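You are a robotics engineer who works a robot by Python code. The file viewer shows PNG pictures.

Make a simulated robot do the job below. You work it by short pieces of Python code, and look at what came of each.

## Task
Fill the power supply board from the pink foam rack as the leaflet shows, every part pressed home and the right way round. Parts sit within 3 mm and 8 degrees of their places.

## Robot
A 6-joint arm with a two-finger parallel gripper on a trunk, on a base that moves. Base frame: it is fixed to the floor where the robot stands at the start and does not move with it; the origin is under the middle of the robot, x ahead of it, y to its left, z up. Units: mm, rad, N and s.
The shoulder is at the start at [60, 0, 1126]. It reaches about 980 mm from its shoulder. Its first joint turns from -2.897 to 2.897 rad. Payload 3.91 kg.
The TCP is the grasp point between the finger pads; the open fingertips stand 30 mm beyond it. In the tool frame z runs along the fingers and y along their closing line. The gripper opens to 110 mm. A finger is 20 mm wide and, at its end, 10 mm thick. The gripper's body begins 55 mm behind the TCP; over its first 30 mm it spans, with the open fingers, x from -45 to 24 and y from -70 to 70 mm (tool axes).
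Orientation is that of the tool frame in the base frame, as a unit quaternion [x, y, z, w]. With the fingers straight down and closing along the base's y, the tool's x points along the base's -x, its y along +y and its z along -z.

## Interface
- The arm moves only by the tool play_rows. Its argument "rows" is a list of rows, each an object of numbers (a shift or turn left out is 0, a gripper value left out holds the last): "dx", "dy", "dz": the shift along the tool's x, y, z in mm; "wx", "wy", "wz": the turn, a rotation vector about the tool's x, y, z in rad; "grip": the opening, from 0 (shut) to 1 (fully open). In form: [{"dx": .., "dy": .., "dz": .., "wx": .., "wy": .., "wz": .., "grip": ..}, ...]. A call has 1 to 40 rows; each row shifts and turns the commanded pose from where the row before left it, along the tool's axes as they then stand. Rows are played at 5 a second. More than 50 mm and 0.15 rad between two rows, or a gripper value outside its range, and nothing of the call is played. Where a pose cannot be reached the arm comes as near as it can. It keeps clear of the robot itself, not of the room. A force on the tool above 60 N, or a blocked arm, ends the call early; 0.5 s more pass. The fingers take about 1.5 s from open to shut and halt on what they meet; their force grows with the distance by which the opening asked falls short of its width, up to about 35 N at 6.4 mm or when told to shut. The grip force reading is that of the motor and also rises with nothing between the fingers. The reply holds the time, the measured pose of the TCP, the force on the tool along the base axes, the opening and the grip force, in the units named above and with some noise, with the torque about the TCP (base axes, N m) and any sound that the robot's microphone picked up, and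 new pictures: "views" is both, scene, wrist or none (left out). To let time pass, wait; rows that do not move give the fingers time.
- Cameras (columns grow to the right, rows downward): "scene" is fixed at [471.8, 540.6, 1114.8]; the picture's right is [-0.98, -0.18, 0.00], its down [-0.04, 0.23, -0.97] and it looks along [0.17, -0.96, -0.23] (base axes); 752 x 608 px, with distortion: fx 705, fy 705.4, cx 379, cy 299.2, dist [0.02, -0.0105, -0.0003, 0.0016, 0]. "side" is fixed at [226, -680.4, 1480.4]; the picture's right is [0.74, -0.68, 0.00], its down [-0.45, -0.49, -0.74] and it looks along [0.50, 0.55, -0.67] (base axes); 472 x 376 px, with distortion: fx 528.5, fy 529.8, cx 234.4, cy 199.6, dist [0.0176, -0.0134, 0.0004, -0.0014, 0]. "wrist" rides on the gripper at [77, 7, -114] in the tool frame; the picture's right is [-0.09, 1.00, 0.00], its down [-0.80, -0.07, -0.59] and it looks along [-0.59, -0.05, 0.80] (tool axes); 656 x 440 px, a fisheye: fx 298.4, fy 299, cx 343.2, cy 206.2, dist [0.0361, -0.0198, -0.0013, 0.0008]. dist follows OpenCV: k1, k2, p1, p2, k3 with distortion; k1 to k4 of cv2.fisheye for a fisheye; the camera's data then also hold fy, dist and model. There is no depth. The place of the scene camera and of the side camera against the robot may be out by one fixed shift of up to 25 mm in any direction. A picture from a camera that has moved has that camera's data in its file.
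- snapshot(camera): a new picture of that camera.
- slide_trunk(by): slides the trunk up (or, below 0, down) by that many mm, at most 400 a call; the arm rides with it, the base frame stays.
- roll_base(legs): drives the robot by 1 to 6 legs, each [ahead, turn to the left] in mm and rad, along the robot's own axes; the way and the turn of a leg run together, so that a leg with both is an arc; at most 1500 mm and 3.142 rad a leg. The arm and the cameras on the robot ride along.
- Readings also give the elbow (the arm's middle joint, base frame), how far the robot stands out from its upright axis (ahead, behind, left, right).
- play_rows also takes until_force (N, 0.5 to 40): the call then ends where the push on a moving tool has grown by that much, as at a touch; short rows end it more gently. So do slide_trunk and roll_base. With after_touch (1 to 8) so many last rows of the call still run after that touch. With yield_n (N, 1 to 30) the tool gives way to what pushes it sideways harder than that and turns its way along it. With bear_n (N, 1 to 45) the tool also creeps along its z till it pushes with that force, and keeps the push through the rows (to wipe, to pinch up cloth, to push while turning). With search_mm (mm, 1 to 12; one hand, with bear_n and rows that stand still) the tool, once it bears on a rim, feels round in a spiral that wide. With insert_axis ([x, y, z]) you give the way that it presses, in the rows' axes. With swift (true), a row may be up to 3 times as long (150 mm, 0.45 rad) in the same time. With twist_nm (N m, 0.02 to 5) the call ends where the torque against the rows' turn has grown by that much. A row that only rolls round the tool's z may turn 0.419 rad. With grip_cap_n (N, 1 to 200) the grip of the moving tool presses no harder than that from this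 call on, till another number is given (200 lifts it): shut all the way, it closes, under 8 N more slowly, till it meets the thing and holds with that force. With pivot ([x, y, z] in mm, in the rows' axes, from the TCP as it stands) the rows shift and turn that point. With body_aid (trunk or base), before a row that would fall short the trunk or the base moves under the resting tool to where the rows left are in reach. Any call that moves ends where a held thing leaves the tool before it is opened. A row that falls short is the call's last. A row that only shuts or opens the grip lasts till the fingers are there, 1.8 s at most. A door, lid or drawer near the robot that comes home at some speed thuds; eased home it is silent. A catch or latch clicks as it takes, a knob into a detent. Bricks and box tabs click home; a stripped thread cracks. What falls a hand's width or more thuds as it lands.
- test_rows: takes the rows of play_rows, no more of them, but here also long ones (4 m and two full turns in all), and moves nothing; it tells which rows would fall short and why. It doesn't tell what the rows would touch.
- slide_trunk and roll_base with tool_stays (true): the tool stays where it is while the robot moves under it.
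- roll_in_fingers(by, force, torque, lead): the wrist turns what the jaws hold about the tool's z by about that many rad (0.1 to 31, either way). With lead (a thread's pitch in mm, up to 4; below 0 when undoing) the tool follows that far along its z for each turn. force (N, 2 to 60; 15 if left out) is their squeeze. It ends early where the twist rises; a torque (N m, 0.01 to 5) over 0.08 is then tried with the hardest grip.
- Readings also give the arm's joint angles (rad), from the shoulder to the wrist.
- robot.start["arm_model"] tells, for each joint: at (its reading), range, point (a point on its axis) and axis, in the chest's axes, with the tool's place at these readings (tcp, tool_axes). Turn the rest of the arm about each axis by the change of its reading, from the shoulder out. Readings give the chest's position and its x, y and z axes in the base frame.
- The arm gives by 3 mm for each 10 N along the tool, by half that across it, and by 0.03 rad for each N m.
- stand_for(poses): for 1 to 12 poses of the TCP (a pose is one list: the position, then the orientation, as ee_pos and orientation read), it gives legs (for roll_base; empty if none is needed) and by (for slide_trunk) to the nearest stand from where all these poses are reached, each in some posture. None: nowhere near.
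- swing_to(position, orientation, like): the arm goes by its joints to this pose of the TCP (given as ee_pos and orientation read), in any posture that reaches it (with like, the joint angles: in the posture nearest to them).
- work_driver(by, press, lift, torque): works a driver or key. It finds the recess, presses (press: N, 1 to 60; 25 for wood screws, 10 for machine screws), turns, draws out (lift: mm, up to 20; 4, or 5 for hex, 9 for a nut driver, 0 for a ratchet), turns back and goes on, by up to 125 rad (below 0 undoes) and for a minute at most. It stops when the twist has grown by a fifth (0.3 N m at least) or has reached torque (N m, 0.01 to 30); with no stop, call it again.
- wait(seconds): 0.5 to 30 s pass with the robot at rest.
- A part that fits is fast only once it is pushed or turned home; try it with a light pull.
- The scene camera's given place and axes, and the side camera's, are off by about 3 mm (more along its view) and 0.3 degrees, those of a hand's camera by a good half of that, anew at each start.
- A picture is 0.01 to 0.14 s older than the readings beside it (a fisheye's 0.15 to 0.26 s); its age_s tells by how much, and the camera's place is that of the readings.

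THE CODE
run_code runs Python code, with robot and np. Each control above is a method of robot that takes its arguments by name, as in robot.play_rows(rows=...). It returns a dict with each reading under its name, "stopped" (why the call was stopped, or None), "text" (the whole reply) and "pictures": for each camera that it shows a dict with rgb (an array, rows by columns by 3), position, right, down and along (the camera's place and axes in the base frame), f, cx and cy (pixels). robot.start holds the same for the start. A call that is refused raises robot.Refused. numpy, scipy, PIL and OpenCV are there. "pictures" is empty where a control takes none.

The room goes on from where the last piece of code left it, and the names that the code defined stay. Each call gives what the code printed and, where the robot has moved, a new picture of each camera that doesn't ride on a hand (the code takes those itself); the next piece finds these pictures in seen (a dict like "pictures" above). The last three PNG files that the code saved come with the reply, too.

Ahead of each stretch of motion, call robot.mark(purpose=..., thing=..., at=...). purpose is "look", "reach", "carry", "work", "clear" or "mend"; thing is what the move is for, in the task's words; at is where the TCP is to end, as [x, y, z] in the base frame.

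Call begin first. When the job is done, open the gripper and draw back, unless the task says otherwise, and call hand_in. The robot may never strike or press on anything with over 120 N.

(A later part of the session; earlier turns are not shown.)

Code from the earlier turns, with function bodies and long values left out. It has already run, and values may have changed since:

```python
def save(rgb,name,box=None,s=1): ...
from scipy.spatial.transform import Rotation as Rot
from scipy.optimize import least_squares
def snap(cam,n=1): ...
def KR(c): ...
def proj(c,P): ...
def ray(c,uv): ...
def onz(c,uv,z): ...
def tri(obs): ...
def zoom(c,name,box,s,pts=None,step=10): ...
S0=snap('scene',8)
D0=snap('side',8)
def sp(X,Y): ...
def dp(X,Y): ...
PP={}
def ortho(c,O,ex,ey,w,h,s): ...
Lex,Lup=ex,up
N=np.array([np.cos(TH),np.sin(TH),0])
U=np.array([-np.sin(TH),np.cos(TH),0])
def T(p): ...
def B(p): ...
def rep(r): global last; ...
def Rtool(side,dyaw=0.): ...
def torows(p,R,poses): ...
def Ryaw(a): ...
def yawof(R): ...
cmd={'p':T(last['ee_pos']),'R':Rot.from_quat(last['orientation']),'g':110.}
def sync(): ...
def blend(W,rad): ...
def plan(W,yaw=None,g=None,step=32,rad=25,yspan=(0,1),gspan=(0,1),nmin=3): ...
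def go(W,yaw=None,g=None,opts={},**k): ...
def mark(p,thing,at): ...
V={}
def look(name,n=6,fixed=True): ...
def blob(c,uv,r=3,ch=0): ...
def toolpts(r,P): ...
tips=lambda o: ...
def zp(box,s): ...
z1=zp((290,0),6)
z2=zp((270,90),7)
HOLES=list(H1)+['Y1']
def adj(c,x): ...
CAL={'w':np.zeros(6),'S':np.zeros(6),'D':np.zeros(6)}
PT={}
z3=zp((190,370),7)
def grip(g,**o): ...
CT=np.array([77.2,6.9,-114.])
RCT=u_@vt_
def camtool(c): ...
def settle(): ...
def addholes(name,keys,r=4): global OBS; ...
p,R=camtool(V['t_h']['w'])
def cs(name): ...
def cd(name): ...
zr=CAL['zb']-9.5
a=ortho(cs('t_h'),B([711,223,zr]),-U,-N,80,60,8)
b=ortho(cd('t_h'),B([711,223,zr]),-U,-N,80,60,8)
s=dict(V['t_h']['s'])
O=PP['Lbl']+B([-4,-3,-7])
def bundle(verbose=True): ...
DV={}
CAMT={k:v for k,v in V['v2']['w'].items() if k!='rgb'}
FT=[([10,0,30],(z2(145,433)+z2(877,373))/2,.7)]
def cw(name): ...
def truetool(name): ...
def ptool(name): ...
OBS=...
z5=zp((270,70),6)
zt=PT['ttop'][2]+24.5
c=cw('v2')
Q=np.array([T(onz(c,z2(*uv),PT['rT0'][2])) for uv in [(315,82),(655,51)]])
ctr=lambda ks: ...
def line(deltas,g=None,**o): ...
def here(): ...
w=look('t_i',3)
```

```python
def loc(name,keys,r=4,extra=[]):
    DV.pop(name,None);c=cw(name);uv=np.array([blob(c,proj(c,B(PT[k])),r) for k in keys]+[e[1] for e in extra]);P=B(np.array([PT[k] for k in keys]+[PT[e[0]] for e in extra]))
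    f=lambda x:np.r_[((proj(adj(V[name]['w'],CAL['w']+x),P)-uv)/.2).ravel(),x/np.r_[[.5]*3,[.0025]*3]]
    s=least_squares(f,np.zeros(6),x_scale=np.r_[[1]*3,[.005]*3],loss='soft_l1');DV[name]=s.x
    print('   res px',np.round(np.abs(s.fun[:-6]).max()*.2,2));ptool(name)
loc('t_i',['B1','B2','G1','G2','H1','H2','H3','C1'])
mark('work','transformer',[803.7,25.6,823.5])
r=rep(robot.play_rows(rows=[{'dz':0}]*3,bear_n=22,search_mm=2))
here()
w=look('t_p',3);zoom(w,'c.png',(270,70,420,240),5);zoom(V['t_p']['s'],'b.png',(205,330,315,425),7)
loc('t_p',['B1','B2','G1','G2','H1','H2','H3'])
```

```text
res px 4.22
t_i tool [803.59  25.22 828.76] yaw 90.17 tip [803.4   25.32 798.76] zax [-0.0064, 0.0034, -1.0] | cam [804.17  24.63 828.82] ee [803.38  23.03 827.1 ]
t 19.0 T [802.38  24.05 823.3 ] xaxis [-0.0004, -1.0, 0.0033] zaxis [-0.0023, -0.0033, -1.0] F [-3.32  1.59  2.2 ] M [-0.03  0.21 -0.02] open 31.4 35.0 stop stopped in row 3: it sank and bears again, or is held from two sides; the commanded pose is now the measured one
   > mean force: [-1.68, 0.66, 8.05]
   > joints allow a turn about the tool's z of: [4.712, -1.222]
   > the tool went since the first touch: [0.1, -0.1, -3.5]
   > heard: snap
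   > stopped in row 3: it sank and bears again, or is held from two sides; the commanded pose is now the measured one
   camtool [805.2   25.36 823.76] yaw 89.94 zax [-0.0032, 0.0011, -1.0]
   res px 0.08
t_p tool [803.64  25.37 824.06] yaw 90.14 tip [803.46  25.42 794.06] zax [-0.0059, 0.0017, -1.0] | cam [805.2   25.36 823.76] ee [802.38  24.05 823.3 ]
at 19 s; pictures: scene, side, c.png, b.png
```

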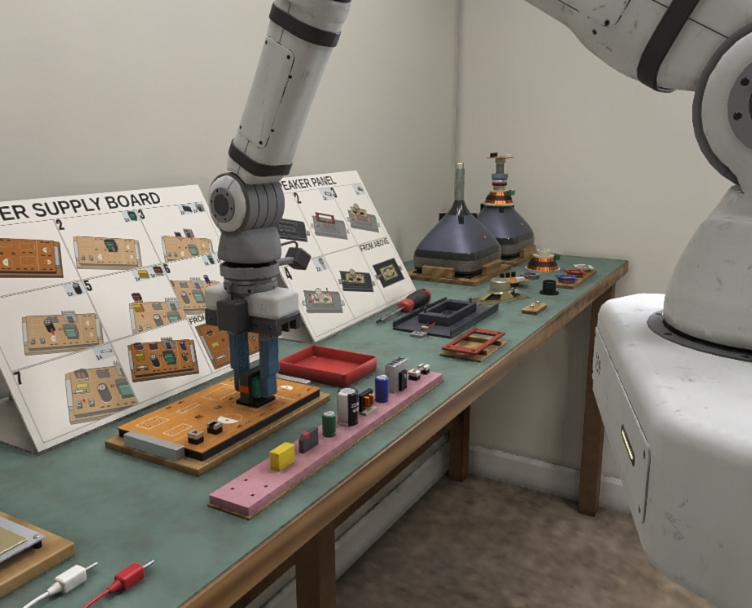

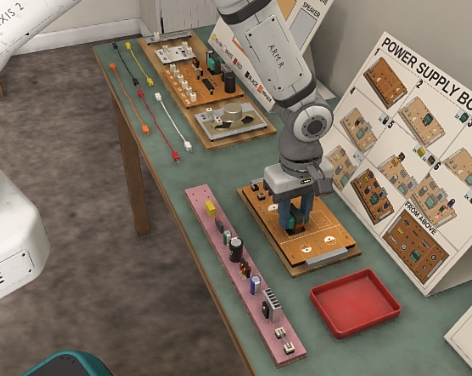

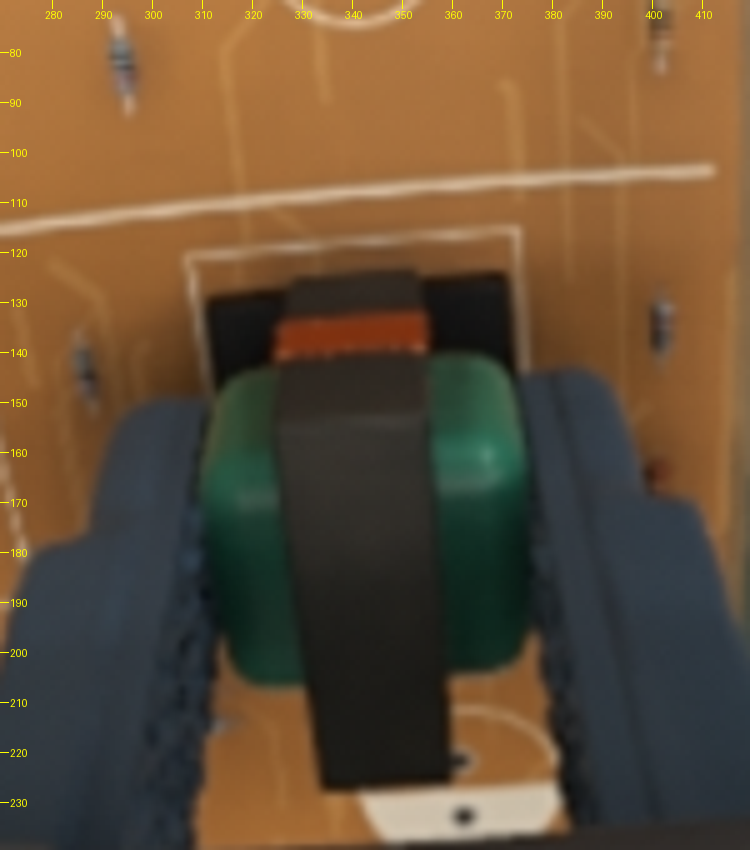

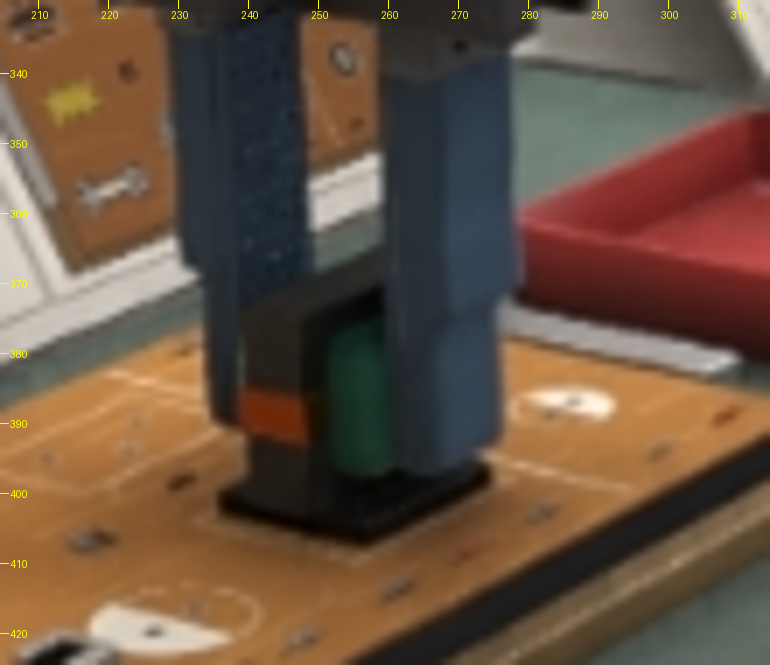

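```python
sync();cmd['R']=Ryaw(90)
r=line([[0,0,.6]]*4,until_force=5)
w=look('t_q',3,False);loc('t_q',['B1','B2','G1','G2','H1','H2','H3'])
c=cw('v1');zr=771.4
for nm,uv,z in [('rect near bottom',(329,759),zr),('rect near top',(330,805),zr+20),('red',(341,936),zr+20),('far end',(345,968),zr+16),('y near bottom',(358,1033),zr),('y near top',(358,1090),791),('y far top',(371,1232),791)]: print(nm,T(onz(c,z1(*uv),z)))
```

```text
t 20.6 T [802.48  24.09 823.3 ] xaxis [-0.0015, -1.0, 0.0042] zaxis [-0.0079, -0.0042, -1.0] F [-1.09 -0.81 -3.2 ] M [-0.    0.04  0.02] open 31.4 34.6 stop stopped in row 4: the force on the tool changed by as much as was asked; the commanded pose now lies on the row's line, as far along as the tool got
   > joints allow a turn about the tool's z of: [4.712, -1.222]
   > stopped in row 4: the force on the tool changed by as much as was asked; the commanded pose now lies on the row's line, as far along as the tool got
   res px 0.1
t_q tool [803.83  25.29 824.05] yaw 90.12 tip [803.56  25.41 794.05] zax [-0.0091, 0.0038, -1.0] | cam [804.5   24.31 823.6 ] ee [802.48  24.09 823.3 ]
rect near bottom [681.33  71.1  771.4 ]
rect near top [681.19  70.37 791.4 ]
red [681.51  91.36 791.4 ]
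far end [681.54  98.85 787.4 ]
y near bottom [681.05 119.57 771.4 ]
y near top [681.29 118.5  791.  ]
y far top [681.44 146.01 791.  ]
at 21 s; pictures: scene, side
```

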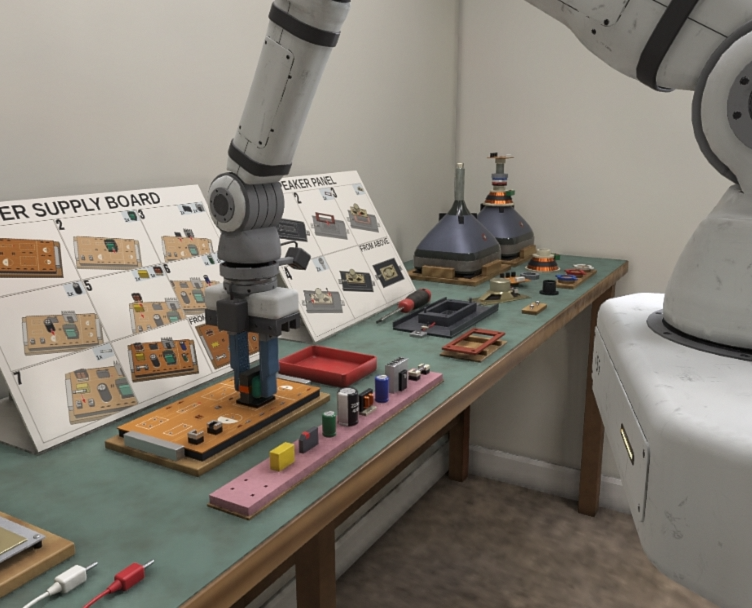

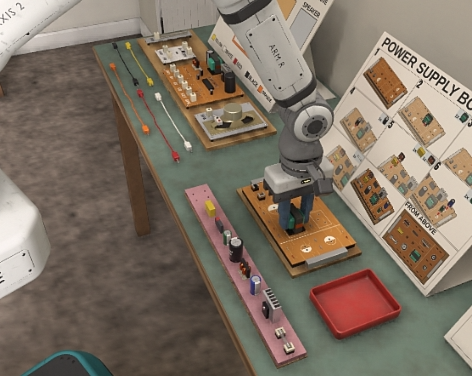

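```python
def setcmd(name,dz=0,rname=None):
    cmd['p']=T(truetool(name)[0])+[0,0,dz];cmd['R']=camtool(V[rname or name]['w'])[1]
setcmd('t_q',.8,'t_p')
mark('clear','transformer',[803.7,25.5,870])
grip(42)
mark('reach','rectifier',[681.3,85,807.5])
p=cmd['p']
go([[p[0],p[1],882],[681.3,85,875],[681.3,85,832]],yaw=90,g=20,gspan=(.4,.9),rad=25)
settle()
w=look('r_h');save(w['rgb'],'a.png',None,2);zoom(w,'b.png',(300,100,390,190),10);ptool('r_h')
```

```text
t 21.1 T [805.34  22.87 823.  ] xaxis [-0.0015, -1.0, 0.0042] zaxis [-0.0079, -0.0042, -1.0] F [-0.45  0.37 -0.3 ] M [-0.01  0.01 -0.01] open 42.2 0.0 stop None
   > mean force: [-0.84, 0.85, -0.64]
   > joints allow a turn about the tool's z of: [4.712, -1.222]
t 23.6 T [683.15  82.38 829.8 ] xaxis [-0.0015, -1.0, 0.0067] zaxis [0.0026, -0.0067, -1.0] F [-0.41 -0.04 -0.2 ] M [-0.01 -0.04 -0.01] open 20.1 0.1 stop None
   > joints allow a turn about the tool's z of: [4.538, -1.396]
   rows 10 err [ 1.85 -2.62 -2.2 ] roterr deg [-0.39 -0.15 -0.09]
t 24.1 T [682.93  82.41 829.8 ] xaxis [-0.0015, -1.0, 0.0056] zaxis [0.001, -0.0056, -1.0] F [ 0.23 -0.66 -0.4 ] M [ 0.   -0.01  0.  ] open 20.1 0.1 stop None
   > mean force: [0.46, 0.29, 0.21]
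r_h tool [682.88  84.55 831.04] yaw 89.81 tip [683.03  84.48 801.04] zax [0.0048, -0.0025, -1.0] | cam [682.88  84.55 831.04] ee [682.93  82.41 829.8 ]
at 24 s; pictures: scene, side, a.png, b.png
```

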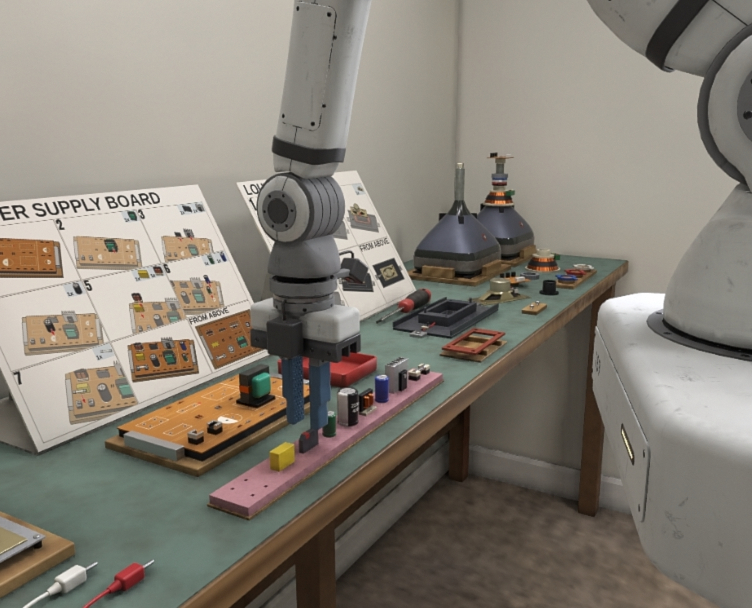

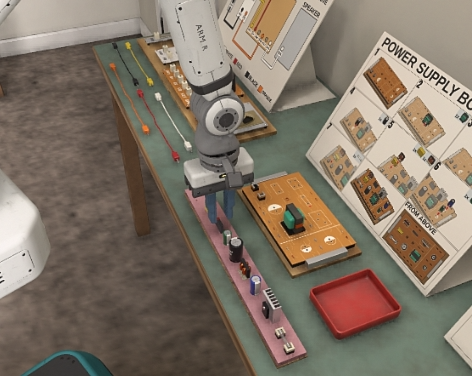

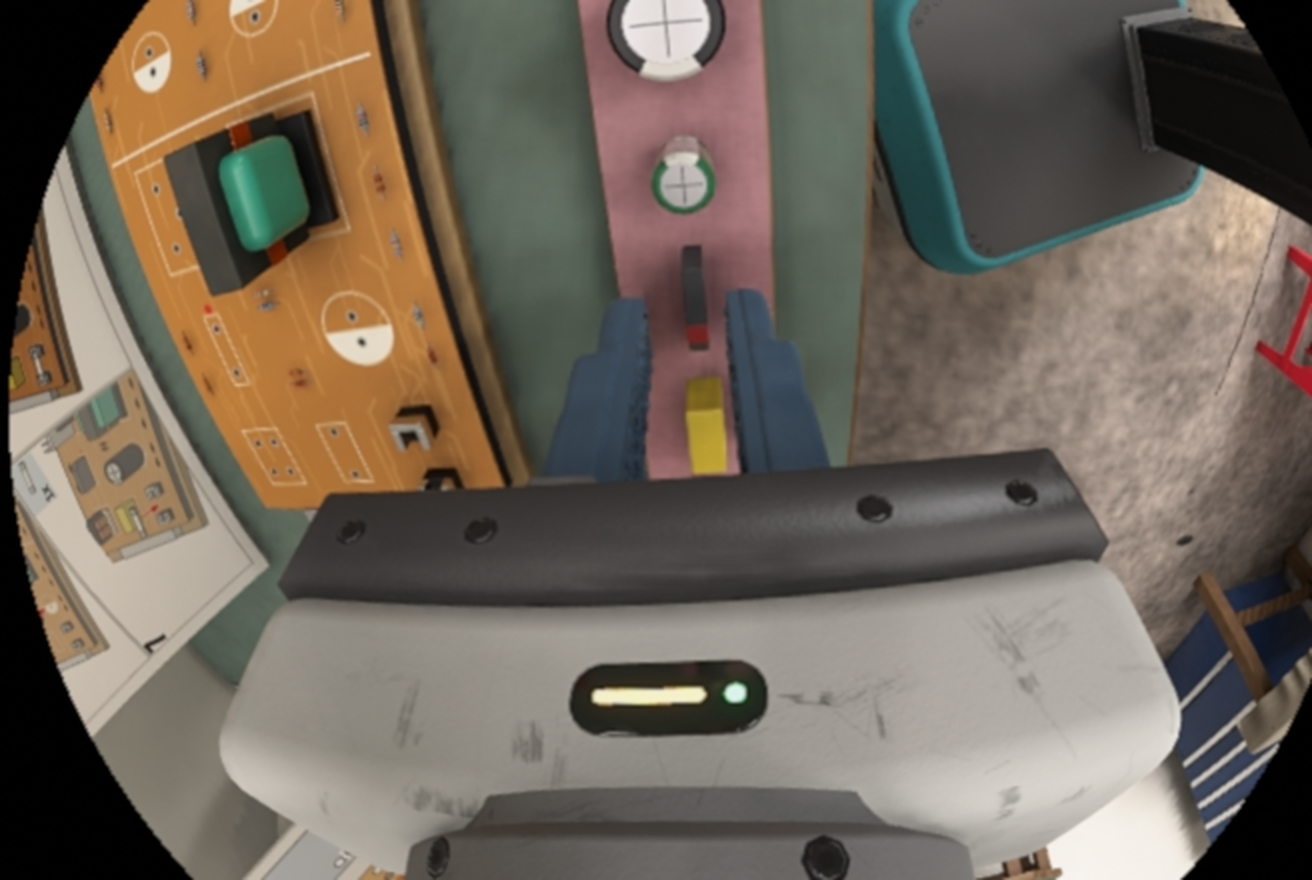

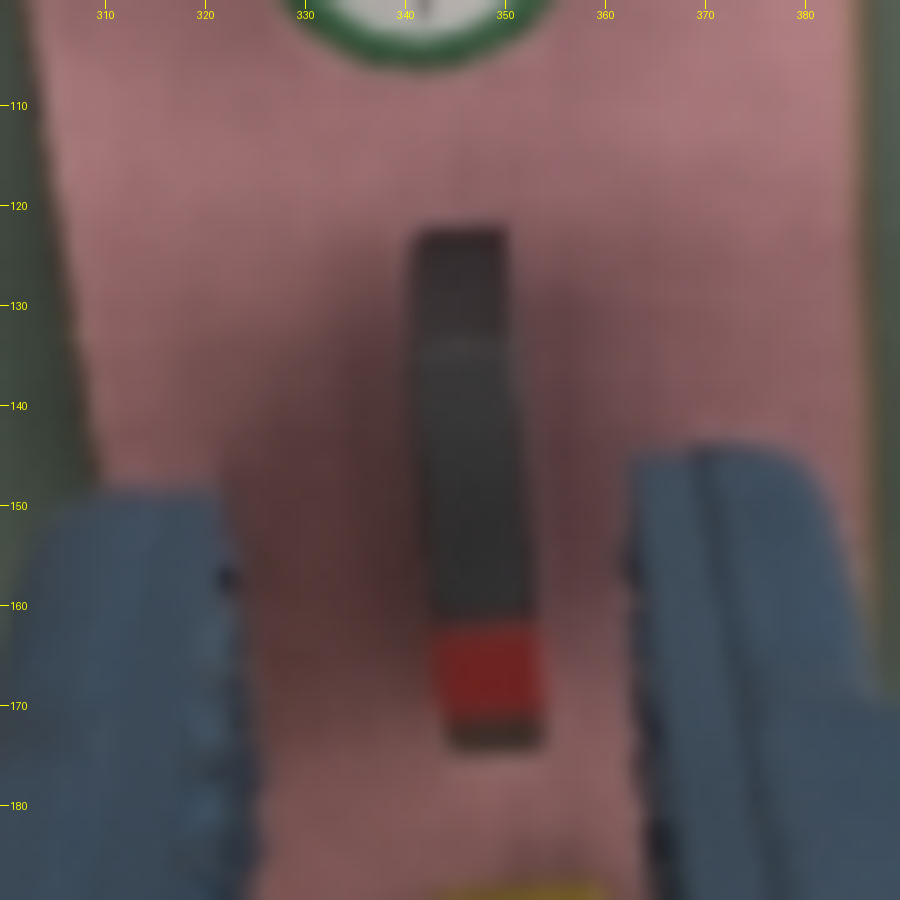

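```python
addholes('r_h',['B1','B2','H1','H2','C1','C2','R1','R2','Y1','Y2','K1','K2'],3)
OBS+=[('r_h','bigtop',np.array([666,23])/2-.25,.4),('r_h','gtop',np.array([683.5,185])/2-.25,.4)]
z6=zp((300,100),10)
FT.append(([10,0,30],(z6(218,488)+z6(630,452))/2,.5))
OBS+=[('r_h','rnb',z6(460,229),.3),('v1','rnb',z1(329,759),.3),('r_h','rnt',z6(465,343),.4),('v1','rnt',z1(330,805),.4),('S','rnt',z3(880,399),.5),('r_h','rfe',z6(497,753),.3),('v1','rfe',z1(345,968),.3),('S','rfe',z3(777,487),.5)]
bundle();ptool('r_h')
c=cw('r_h')
for nm,uv,z in [('rect near bottom',(460,229),771.4),('rect near top',(465,343),PT['rnt'][2]),('far end',(497,753),PT['rfe'][2])]: print(nm,T(onz(c,z6(*uv),z)))
```

```text
B1 [-1.14 -1.2 ]; B2 [-0.99 -1.3 ]; H1 [-1.68 -0.63]; H2 [-1.44 -0.79]; C1 [-1.17  0.11]; C2 [-1.31 -0.02]; R1 [-1.71 -0.09]; R2 [-1.53 -0.16]; Y1 [-1.36  0.46]; Y2 [-1.36  0.18]; K1 [-1.64  0.09]; K2 [-1.47  0.35]; 
rms 0.5180668724335192 zb 781.2558371256857 w [-0.62  0.35 -0.01] [-0.15  0.08  0.05] S [4.47 6.16 1.64] [ 0.02 -0.1   0.13] D [-6.21  7.07  2.28] [-0.02  0.15  0.03]
r_h [ 0.5  -0.06 -0.83] [0.   0.09 0.25]
t_h [ 0.35  0.14 -0.15] [0.06 0.06 0.08]
v1 [-1.42 -0.15  1.46] [ 0.11 -0.1  -0.47]
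v2 [ 0.05 -0.09 -0.1 ] [-0.08  0.01  0.03]
{'B1': [850.2, -26.3, 781.3], 'B2': [850.2, -33.7, 781.3], 'C1': [795.6, 87.6, 781.3], 'C2': [795.6, 77.6, 781.3], 'G1': [800.3, -26.2, 781.3], 'G2': [800.3, -33.7, 781.3], 'H1': [865.3, 37.8, 781.3], 'H2': [865.2, 13.8, 781.3], 'H3': [856.8, 25.8, 781.3], 'K1': [870.5, 143.4, 781.3], 'K2': [860.5, 143.5, 781.3], 'K3': [870.5, 127.4, 781.3], 'K4': [860.4, 127.5, 781.3], 'R1': [861.4, 92.6, 781.3], 'R2': [861.3, 72.6, 781.3], 'T1': [791.0, 35.8, 781.3], 'T2': [816.0, 35.8, 781.3], 'T3': [816.0, 15.8, 781.3], 'T4': [791.0, 15.8, 781.3], 'Y1': [825.7, 146.5, 781.3], 'Y2': [825.7, 124.5, 781.3], 'b_fl': [889.6, 165.5, 781.6], 'b_fr': [890.6, -53.1, 781.3], 'b_nl': [761.7, 164.0, 780.6], 'b_nr': [761.0, -53.5, 781.1], 'bigtop': [680.8, 5.8, 812.0], 'btop': [680.5, -74.7, 804.2], 'gtop': [680.8, 45.4, 798.2], 'rT0': [669.0, 195.0, 771.5], 'rT1': [693.7, 195.3, 771.7], 'rT2': [693.8, 175.3, 771.7], 'rT3': [668.7, 175.4, 771.7], 'r_nl': [657.2, 214.3, 771.2], 'r_nr': [656.5, -208.3, 771.9], 'rfe': [681.0, 99.4, 787.4], 'rnb': [680.9, 72.3, 769.4], 'rnt': [680.7, 71.1, 791.0], 'ttop': [680.9, 185.2, 812.8], 'ytop': [680.9, 132.4, 791.2]}
r_h tool [682.87  84.53 830.21] yaw 90.06 tip [682.97  84.46 800.21] zax [0.0032, -0.0024, -1.0] | cam [682.88  84.55 831.04] ee [682.93  82.41 829.8 ]
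rect near bottom [680.78  71.58 771.4 ]
rect near top [680.56  71.08 790.98]
far end [680.91  99.43 787.44]
at 24 s; pictures: none, as the robot has not moved
```

```python
def tip(name):
    p,R=truetool(name);return T(p+R.apply([0,0,30]))+[0,0,30]
def descend(name,target,g=None,yaw=None):
    d=np.array(target)-tip(name);p=cmd['p']
    return go([p+d*[1,1,.5],p+d],g=g,yaw=yaw,nmin=5,rad=8)
descend('r_h',[680.8,85.3,807.5],g=14)
grip(0)
w=look('r_g',3,False);zoom(w,'b.png',(300,110,390,210),7);loc('r_g',['H1','C1','C2','R1','R2','Y2'],3)
```

```text
t 25.4 T [681.08  83.45 807.4 ] xaxis [-0.0015, -1.0, 0.0056] zaxis [0.001, -0.0056, -1.0] F [ 0.48 -0.15  0.7 ] M [-0.02  0.02 -0.01] open 14.1 0.1 stop None
   > joints allow a turn about the tool's z of: [4.538, -1.396]
   rows 5 err [ 1.95 -2.39 -1.89] roterr deg [-0.32 -0.05 -0.09]
t 26.2 T [680.92  83.29 807.7 ] xaxis [-0.0015, -1.0, 0.0056] zaxis [0.001, -0.0056, -1.0] F [0.81 0.71 0.4 ] M [-0.01  0.01  0.  ] open 4.8 35.2 stop None
   > mean force: [-0.22, 0.09, 0.02]
   > joints allow a turn about the tool's z of: [4.538, -1.396]
   res px 3.1
r_g tool [680.62  84.45 808.88] yaw 90.16 tip [680.7   84.36 778.88] zax [0.0028, -0.0031, -1.0] | cam [680.49  84.34 809.14] ee [680.92  83.29 807.7 ]
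at 26 s; pictures: scene, side, b.png
```

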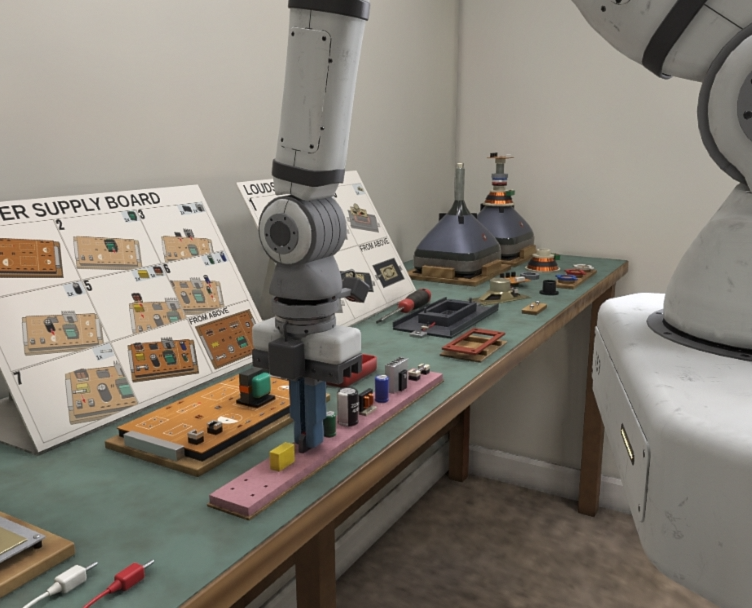

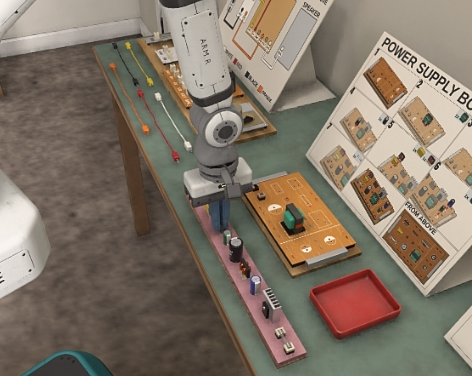

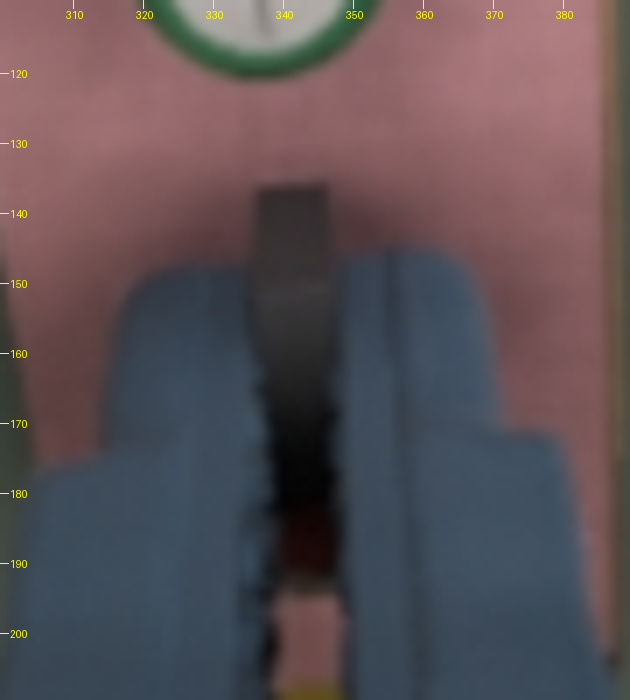

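```python
cmd['p']=tip('r_g')+[0,.4,-.5]
mark('carry','rectifier',[861.4,83.4,818.5])
p=cmd['p']
go([[p[0],p[1],862],[861.4,83.4,862],[861.4,83.4,831]],yaw=-90,yspan=(.13,.95),rad=25)
settle()
w=look('r_b');save(w['rgb'],'a.png',None,2);zoom(w,'b.png',(300,110,390,210),8);zoom(V['r_b']['s'],'c.png',(150,350,240,430),9);ptool('r_b')
```

```text
t 33.0 T [860.68  82.4  829.4 ] xaxis [-0.0013, 1.0, -0.0039] zaxis [0.0021, -0.0039, -1.0] F [0.69 0.14 0.2 ] M [-0.03  0.01 -0.02] open 4.8 35.5 stop None
   > joints allow a turn about the tool's z of: [1.396, -4.538]
   rows 32 err [-0.72 -1.   -1.6 ] roterr deg [-0.23 -0.12  0.07]
t 33.5 T [860.74  82.52 829.4 ] xaxis [-0.0013, 1.0, -0.0039] zaxis [0.0021, -0.0039, -1.0] F [-0.44 -0.26  0.1 ] M [-0.03 -0.01 -0.01] open 4.8 34.4 stop None
   > mean force: [-0.09, 0.14, 0.04]
r_b tool [861.32  82.96 831.02] yaw -89.94 tip [861.4   82.75 801.02] zax [0.0027, -0.007, -1.0] | cam [861.32  82.96 831.02] ee [860.74  82.52 829.4 ]
at 33 s; pictures: scene, side, a.png, b.png, c.png
```

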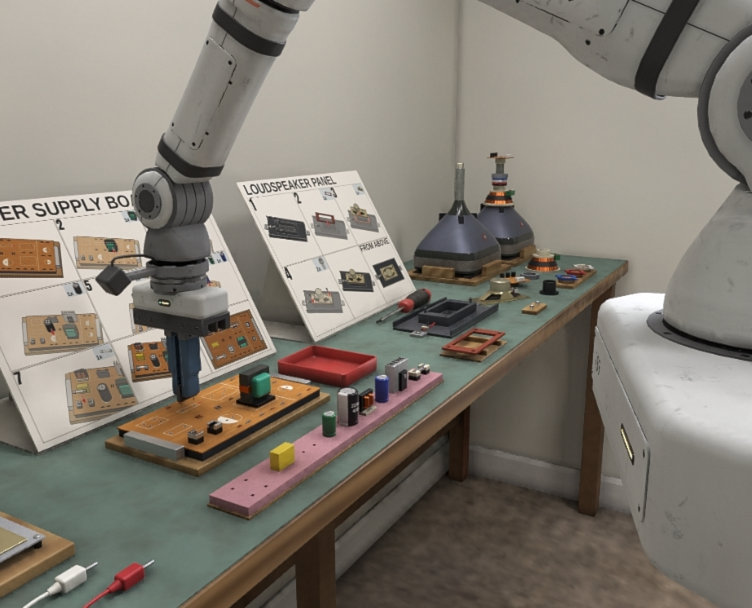

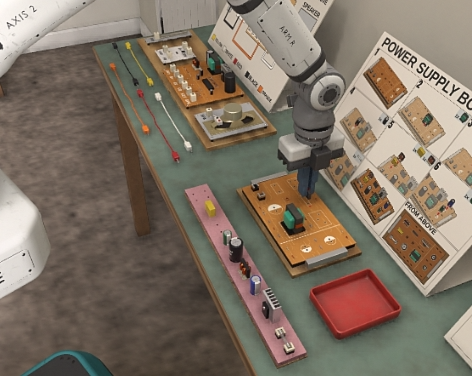

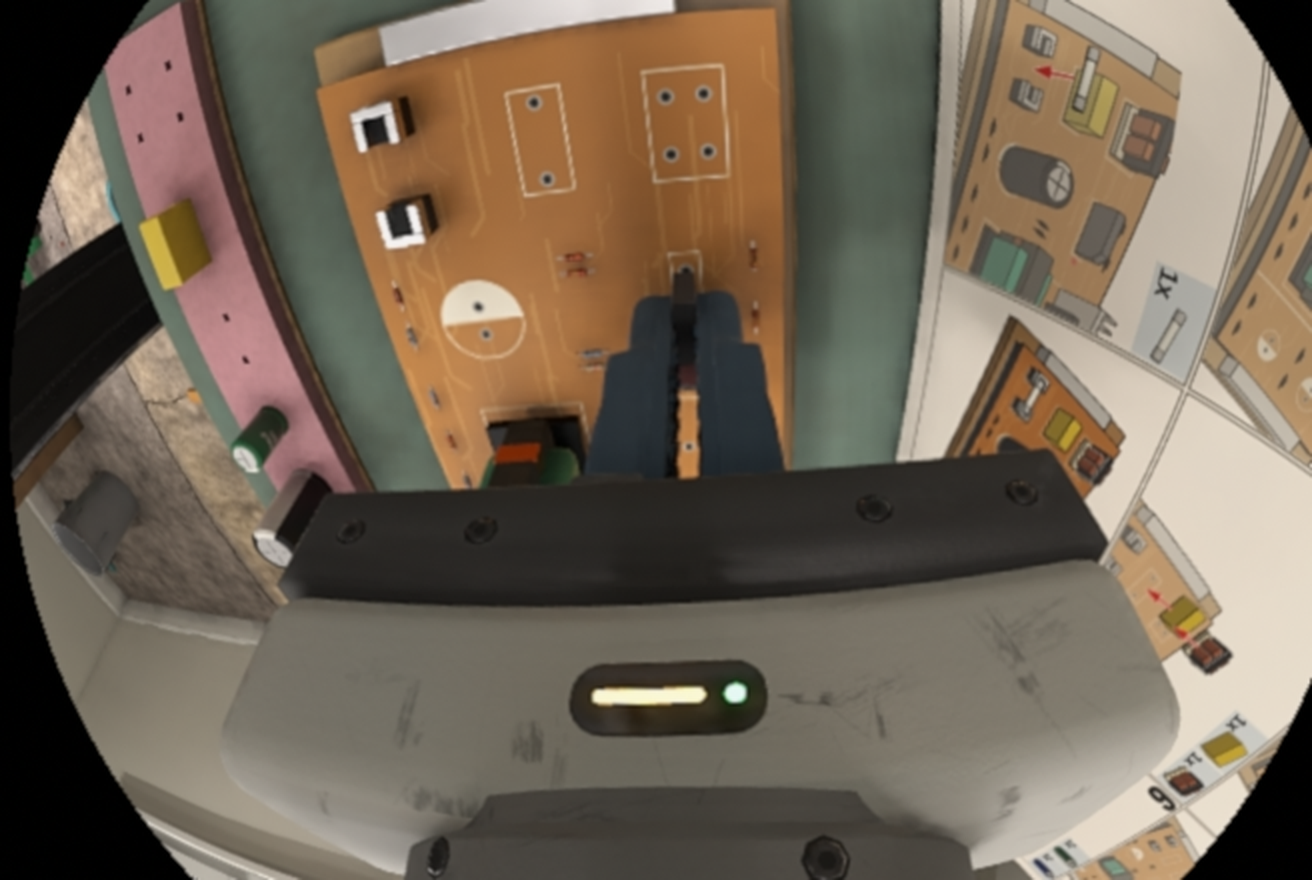

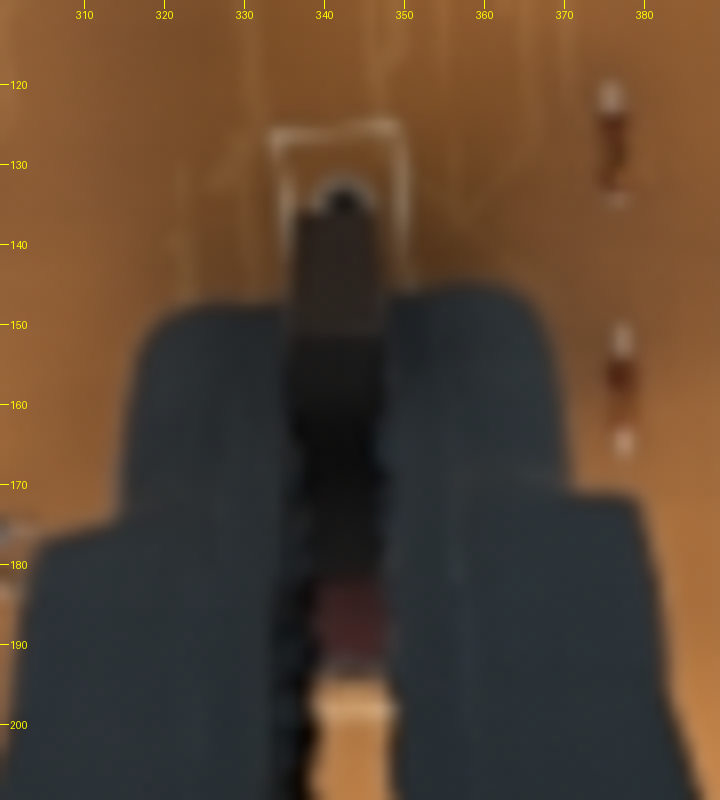

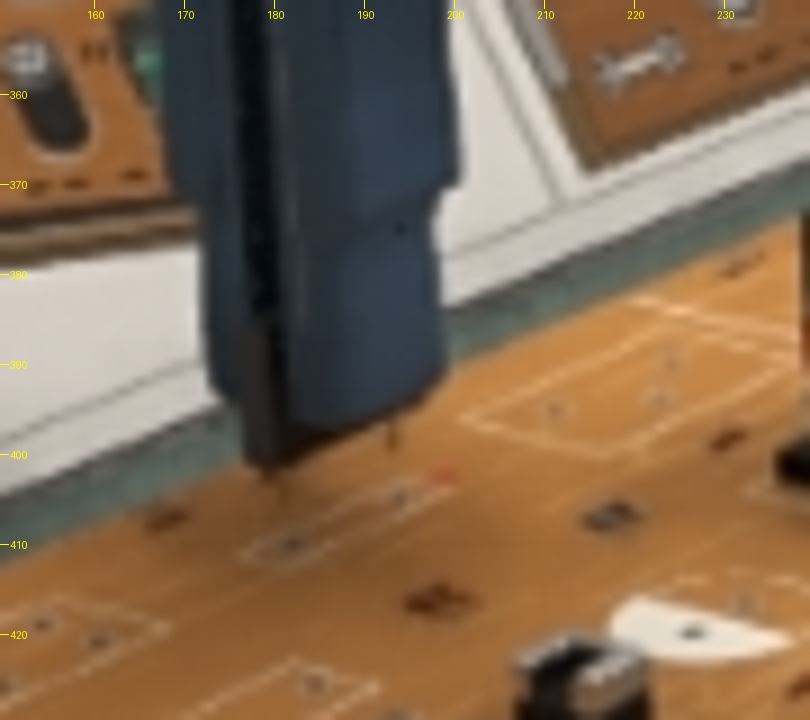

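```python
addholes('r_b',['C1','C2','Y1','Y2','K1','K2','K3','K4','rT0','rT1','rT2','rT3'],4)
w=V['r_b']['w']
for k,uv,P in [('rR1',(226,317),[680.8,95.3,771.6]),('rR2',(246,360),[680.8,75.3,771.6])]:
    PT[k]=np.array(P);OBS+=[('r_b',k,blob(w,np.array(uv)/2),.2),('S',k,blob(V['r_b']['s'],proj(cs('r_b'),B(P))),.2),('D',k,blob(V['r_b']['d'],proj(cd('r_b'),B(P)),2),.3)]
bundle();ptool('r_b')
c=cw('r_b');z7=zp((300,110),8);dz=tip('r_b')[2]-808.9
print('near bottom',T(onz(c,z7(333,211),771.6+dz)),'far',T(onz(c,z7(352,680),787.4+dz)),'outline',T(onz(c,z7(336,131),CAL['zb'])),'hole',T(onz(c,z7(344,201),CAL['zb'])))
print(ctr(['R1','R2']))
save(ortho(c,O+Lup*100+Lex*20,Lex,-Lup,130,100,9),'a.png')
pp=[proj(cs('r_b'),B(PT[k]+[0,0,h])) for k in('R1','R2') for h in(0,6,13)]
zoom(V['r_b']['s'],'c.png',(165,385,210,420),18,pts=pp)
```

```text
C1 [0.53 1.83]; C2 [0.47 1.63]; Y1 [0.38 2.4 ]; Y2 [0.41 2.28]; K1 [0.35 2.53]; K2 [0.64 2.61]; K3 [0.31 2.41]; K4 [0.53 2.49]; rT0 [0.41 1.26]; rT1 [0.73 1.45]; rT2 [0.74 1.55]; rT3 [0.9  1.31]; 
rms 0.9369601831124533 zb 782.247117798014 w [-0.61  0.53 -1.08] [-0.15  0.07  0.04] S [4.67 4.84 1.94] [ 0.   -0.09  0.14] D [-7.61  5.33  1.28] [-0.1   0.24  0.05]
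r_b [-0.03  0.14  0.03] [0.03 0.01 0.07]
r_h [ 0.52 -0.09 -0.85] [-0.    0.08  0.22]
t_h [ 0.36  0.07 -0.08] [0.05 0.06 0.05]
v1 [-1.48 -0.14  1.42] [ 0.1  -0.12 -0.51]
v2 [ 0.08 -0.14 -0.16] [-0.09 -0.    0.01]
{'B1': [850.2, -26.9, 782.2], 'B2': [850.1, -34.3, 782.2], 'C1': [795.7, 87.0, 782.2], 'C2': [795.6, 77.0, 782.2], 'G1': [800.3, -26.8, 782.2], 'G2': [800.3, -34.3, 782.2], 'H1': [865.3, 37.1, 782.2], 'H2': [865.2, 13.1, 782.2], 'H3': [856.8, 25.2, 782.2], 'K1': [870.6, 142.8, 782.2], 'K2': [860.6, 142.8, 782.2], 'K3': [870.6, 126.8, 782.2], 'K4': [860.5, 126.8, 782.2], 'R1': [861.5, 91.9, 782.2], 'R2': [861.4, 71.9, 782.2], 'T1': [791.0, 35.2, 782.2], 'T2': [816.0, 35.1, 782.2], 'T3': [816.0, 15.1, 782.2], 'T4': [791.0, 15.2, 782.3], 'Y1': [825.7, 145.8, 782.3], 'Y2': [825.7, 123.8, 782.2], 'b_fl': [889.8, 164.7, 782.6], 'b_fr': [890.6, -53.7, 782.2], 'b_nl': [761.8, 163.4, 781.6], 'b_nr': [760.9, -53.9, 782.2], 'bigtop': [680.8, 5.3, 813.0], 'btop': [680.3, -75.0, 805.2], 'gtop': [680.8, 44.8, 799.2], 'rR1': [681.1, 95.0, 772.5], 'rR2': [681.0, 74.8, 772.4], 'rT0': [669.0, 194.4, 772.5], 'rT1': [693.9, 194.5, 772.6], 'rT2': [693.9, 174.5, 772.6], 'rT3': [668.9, 174.5, 772.5], 'r_nl': [657.3, 213.6, 772.2], 'r_nr': [656.3, -208.5, 772.9], 'rfe': [681.0, 98.8, 788.5], 'rnb': [680.9, 71.5, 770.9], 'rnt': [680.7, 70.5, 792.0], 'ttop': [681.0, 184.5, 813.8], 'ytop': [680.9, 131.8, 792.2]}
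r_b tool [861.36  83.14 831.01] yaw -89.86 tip [861.44  82.95 801.02] zax [0.0025, -0.0065, -1.0] | cam [861.32  82.96 831.02] ee [860.74  82.52 829.4 ]
near bottom [861.16  96.21 793.72] far [860.    68.03 809.52] outline [861.48  97.6  782.25] hole [861.58  92.02 782.25]
[861.43  81.93 782.25]
at 33 s; pictures: a.png, c.png
```

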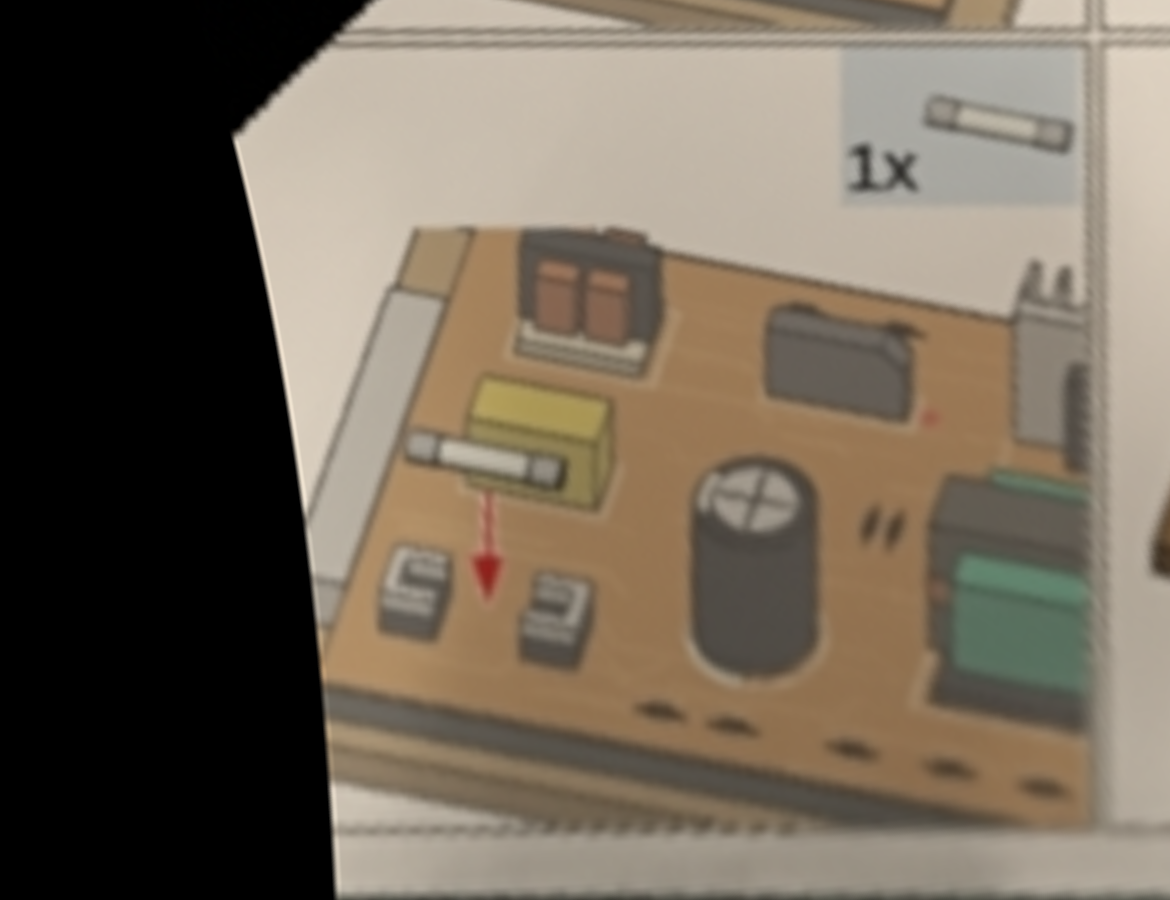

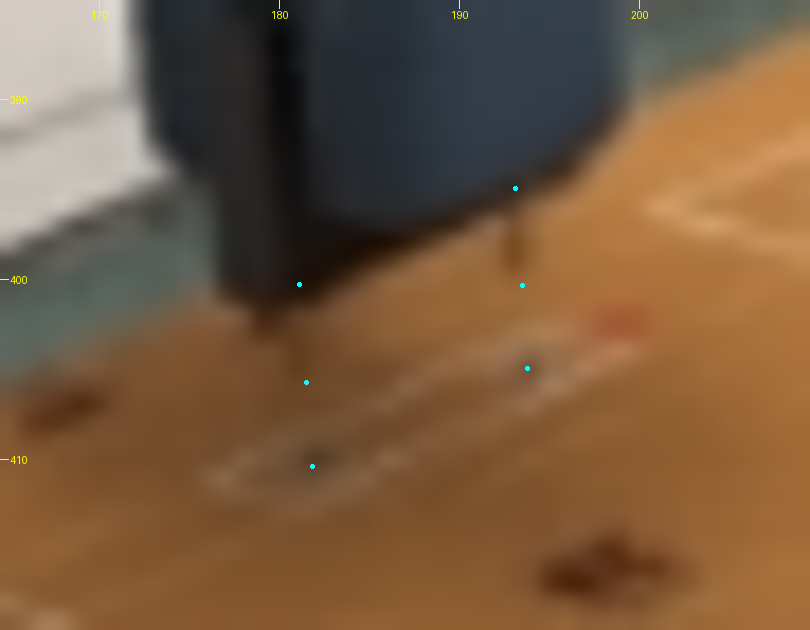

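```python
def prune(th=1.5):
    global OBS
    keep=[]
    for o in OBS:
        e=np.linalg.norm(proj(CAL['C'][o[0]],B(PT[o[1]]))-o[2]) if o[0] in CAL['C'] else 0
        if e>th: print('drop',o[0],o[1],round(e,1))
        else: keep.append(o)
    OBS=keep
prune()
def press(thing,at,dxy,dz,f=20,s=2):
    dx,dy=dxy
    line([[dx*.6,dy*.6,-dz*.4],[dx*.4,dy*.4,-dz*.4],[0,0,-dz*.2]],until_force=5)
    mark('work',thing,at)
    return rep(robot.play_rows(rows=[{'dz':0}]*3,bear_n=f,search_mm=s))
r=press('rectifier',[861.4,82.4,818.5],(0,-.6),6)
LK=['C1','C2','Y1','Y2','K1','K2','K3','K4']
w=look('r_p',3);zoom(w,'b.png',(300,110,390,210),7);zoom(V['r_p']['s'],'c.png',(150,350,240,430),8);loc('r_p',LK)
```

```text
drop D rR2 4.5
t 34.4 T [861.11  81.49 825.2 ] xaxis [-0.0013, 1.0, -0.0039] zaxis [0.0021, -0.0039, -1.0] F [0.88 0.52 0.2 ] M [-0.01 -0.04 -0.03] open 4.8 34.9 stop None
   > joints allow a turn about the tool's z of: [1.396, -4.538]
t 37.9 T [861.04  81.99 817.5 ] xaxis [0.0015, 1.0, 0.0039] zaxis [-0.0021, 0.0039, -1.0] F [-3.84 -0.83  3.1 ] M [-0.    0.13  0.02] open 4.8 35.1 stop stopped in row 3: it sank and bears again, or is held from two sides; the commanded pose is now the measured one
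   > mean force: [0.0, 0.32, 8.41]
   > joints allow a turn about the tool's z of: [1.396, -4.538]
   > the tool went since the first touch: [0.1, -0.5, -4.2]
   > heard: snap
   > stopped in row 3: it sank and bears again, or is held from two sides; the commanded pose is now the measured one
   res px 0.13
r_p tool [861.76  81.92 818.29] yaw -89.9 tip [861.76  81.93 788.29] zax [0.0001, 0.0003, -1.0] | cam [861.22  81.89 819.05] ee [861.04  81.99 817.5 ]
at 38 s; pictures: scene, side, b.png, c.png
```

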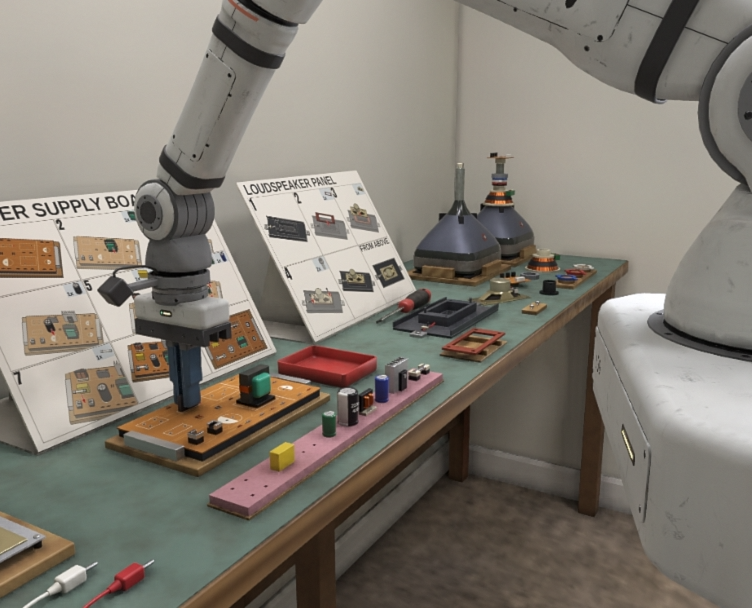

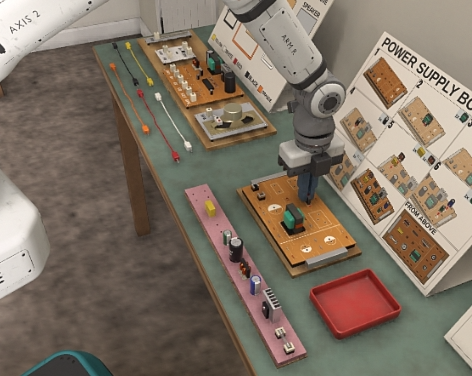

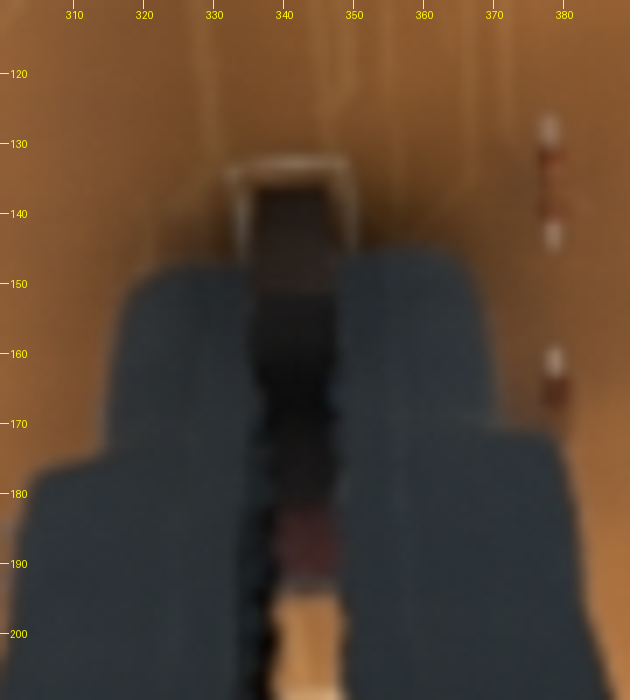

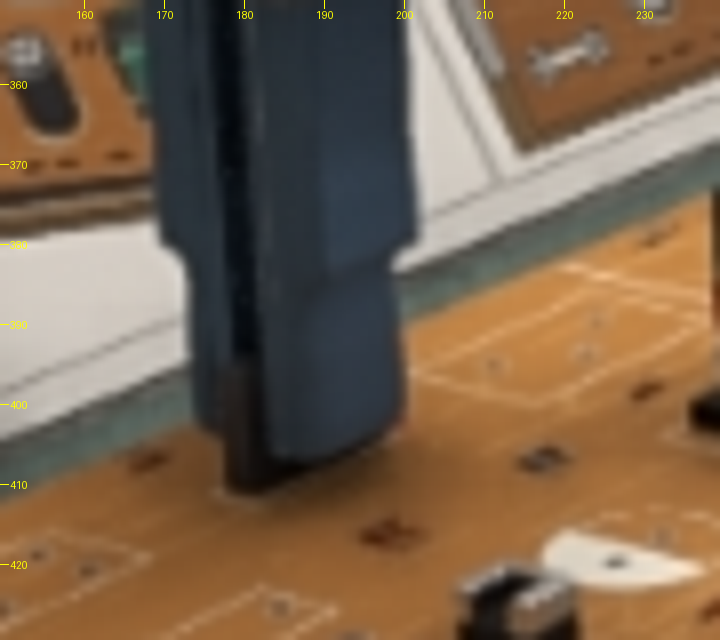

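```python
def pull(name,keys):
    setcmd(name+'_p')
    r=line([[0,0,.6]]*4,until_force=5)
    look(name+'_q',3,False);loc(name+'_q',keys)
    rise=tip(name+'_q')[2]-tip(name+'_p')[2];print('rise',round(rise,2));setcmd(name+'_q',.5,name+'_p');return rise
pull('r',LK)
bundle(False)
C=CAL['C']
zoom(S0,'a.png',(365,345,440,410),14,step=5);zoom(D0,'b.png',(245,270,310,362),12,step=5)
for uv in [(463,706),(513,796),(558,783),(502,690)]: print(T(onz(C['D'],dp(*uv),812.5)))
```

```text
t 38.8 T [861.13  82.02 817.5 ] xaxis [0.0015, 1.0, 0.0035] zaxis [-0.0049, 0.0035, -1.0] F [-2.25 -1.75 -0.8 ] M [-0.04  0.07  0.  ] open 4.8 35.0 stop None
   > joints allow a turn about the tool's z of: [1.396, -4.538]
   res px 0.17
r_q tool [861.79  81.91 818.17] yaw -89.92 tip [861.76  81.92 788.17] zax [-0.001, 0.0002, -1.0] | cam [861.26  81.94 818.97] ee [861.13  82.02 817.5 ]
rise -0.13
rms 0.5037977729114571 zb 782.3209926822507 w [-0.57  0.49 -1.13] [-0.16  0.06  0.04] S [4.4  5.05 1.9 ] [ 0.02 -0.07  0.13] D [-6.73  7.02  1.6 ] [-0.    0.2   0.02]
[ 677.79 -106.97  812.5 ]
[ 677.12 -143.81  812.5 ]
[ 691.88 -144.88  812.5 ]
[ 691.81 -106.1   812.5 ]
at 39 s; pictures: scene, side, a.png, b.png
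```

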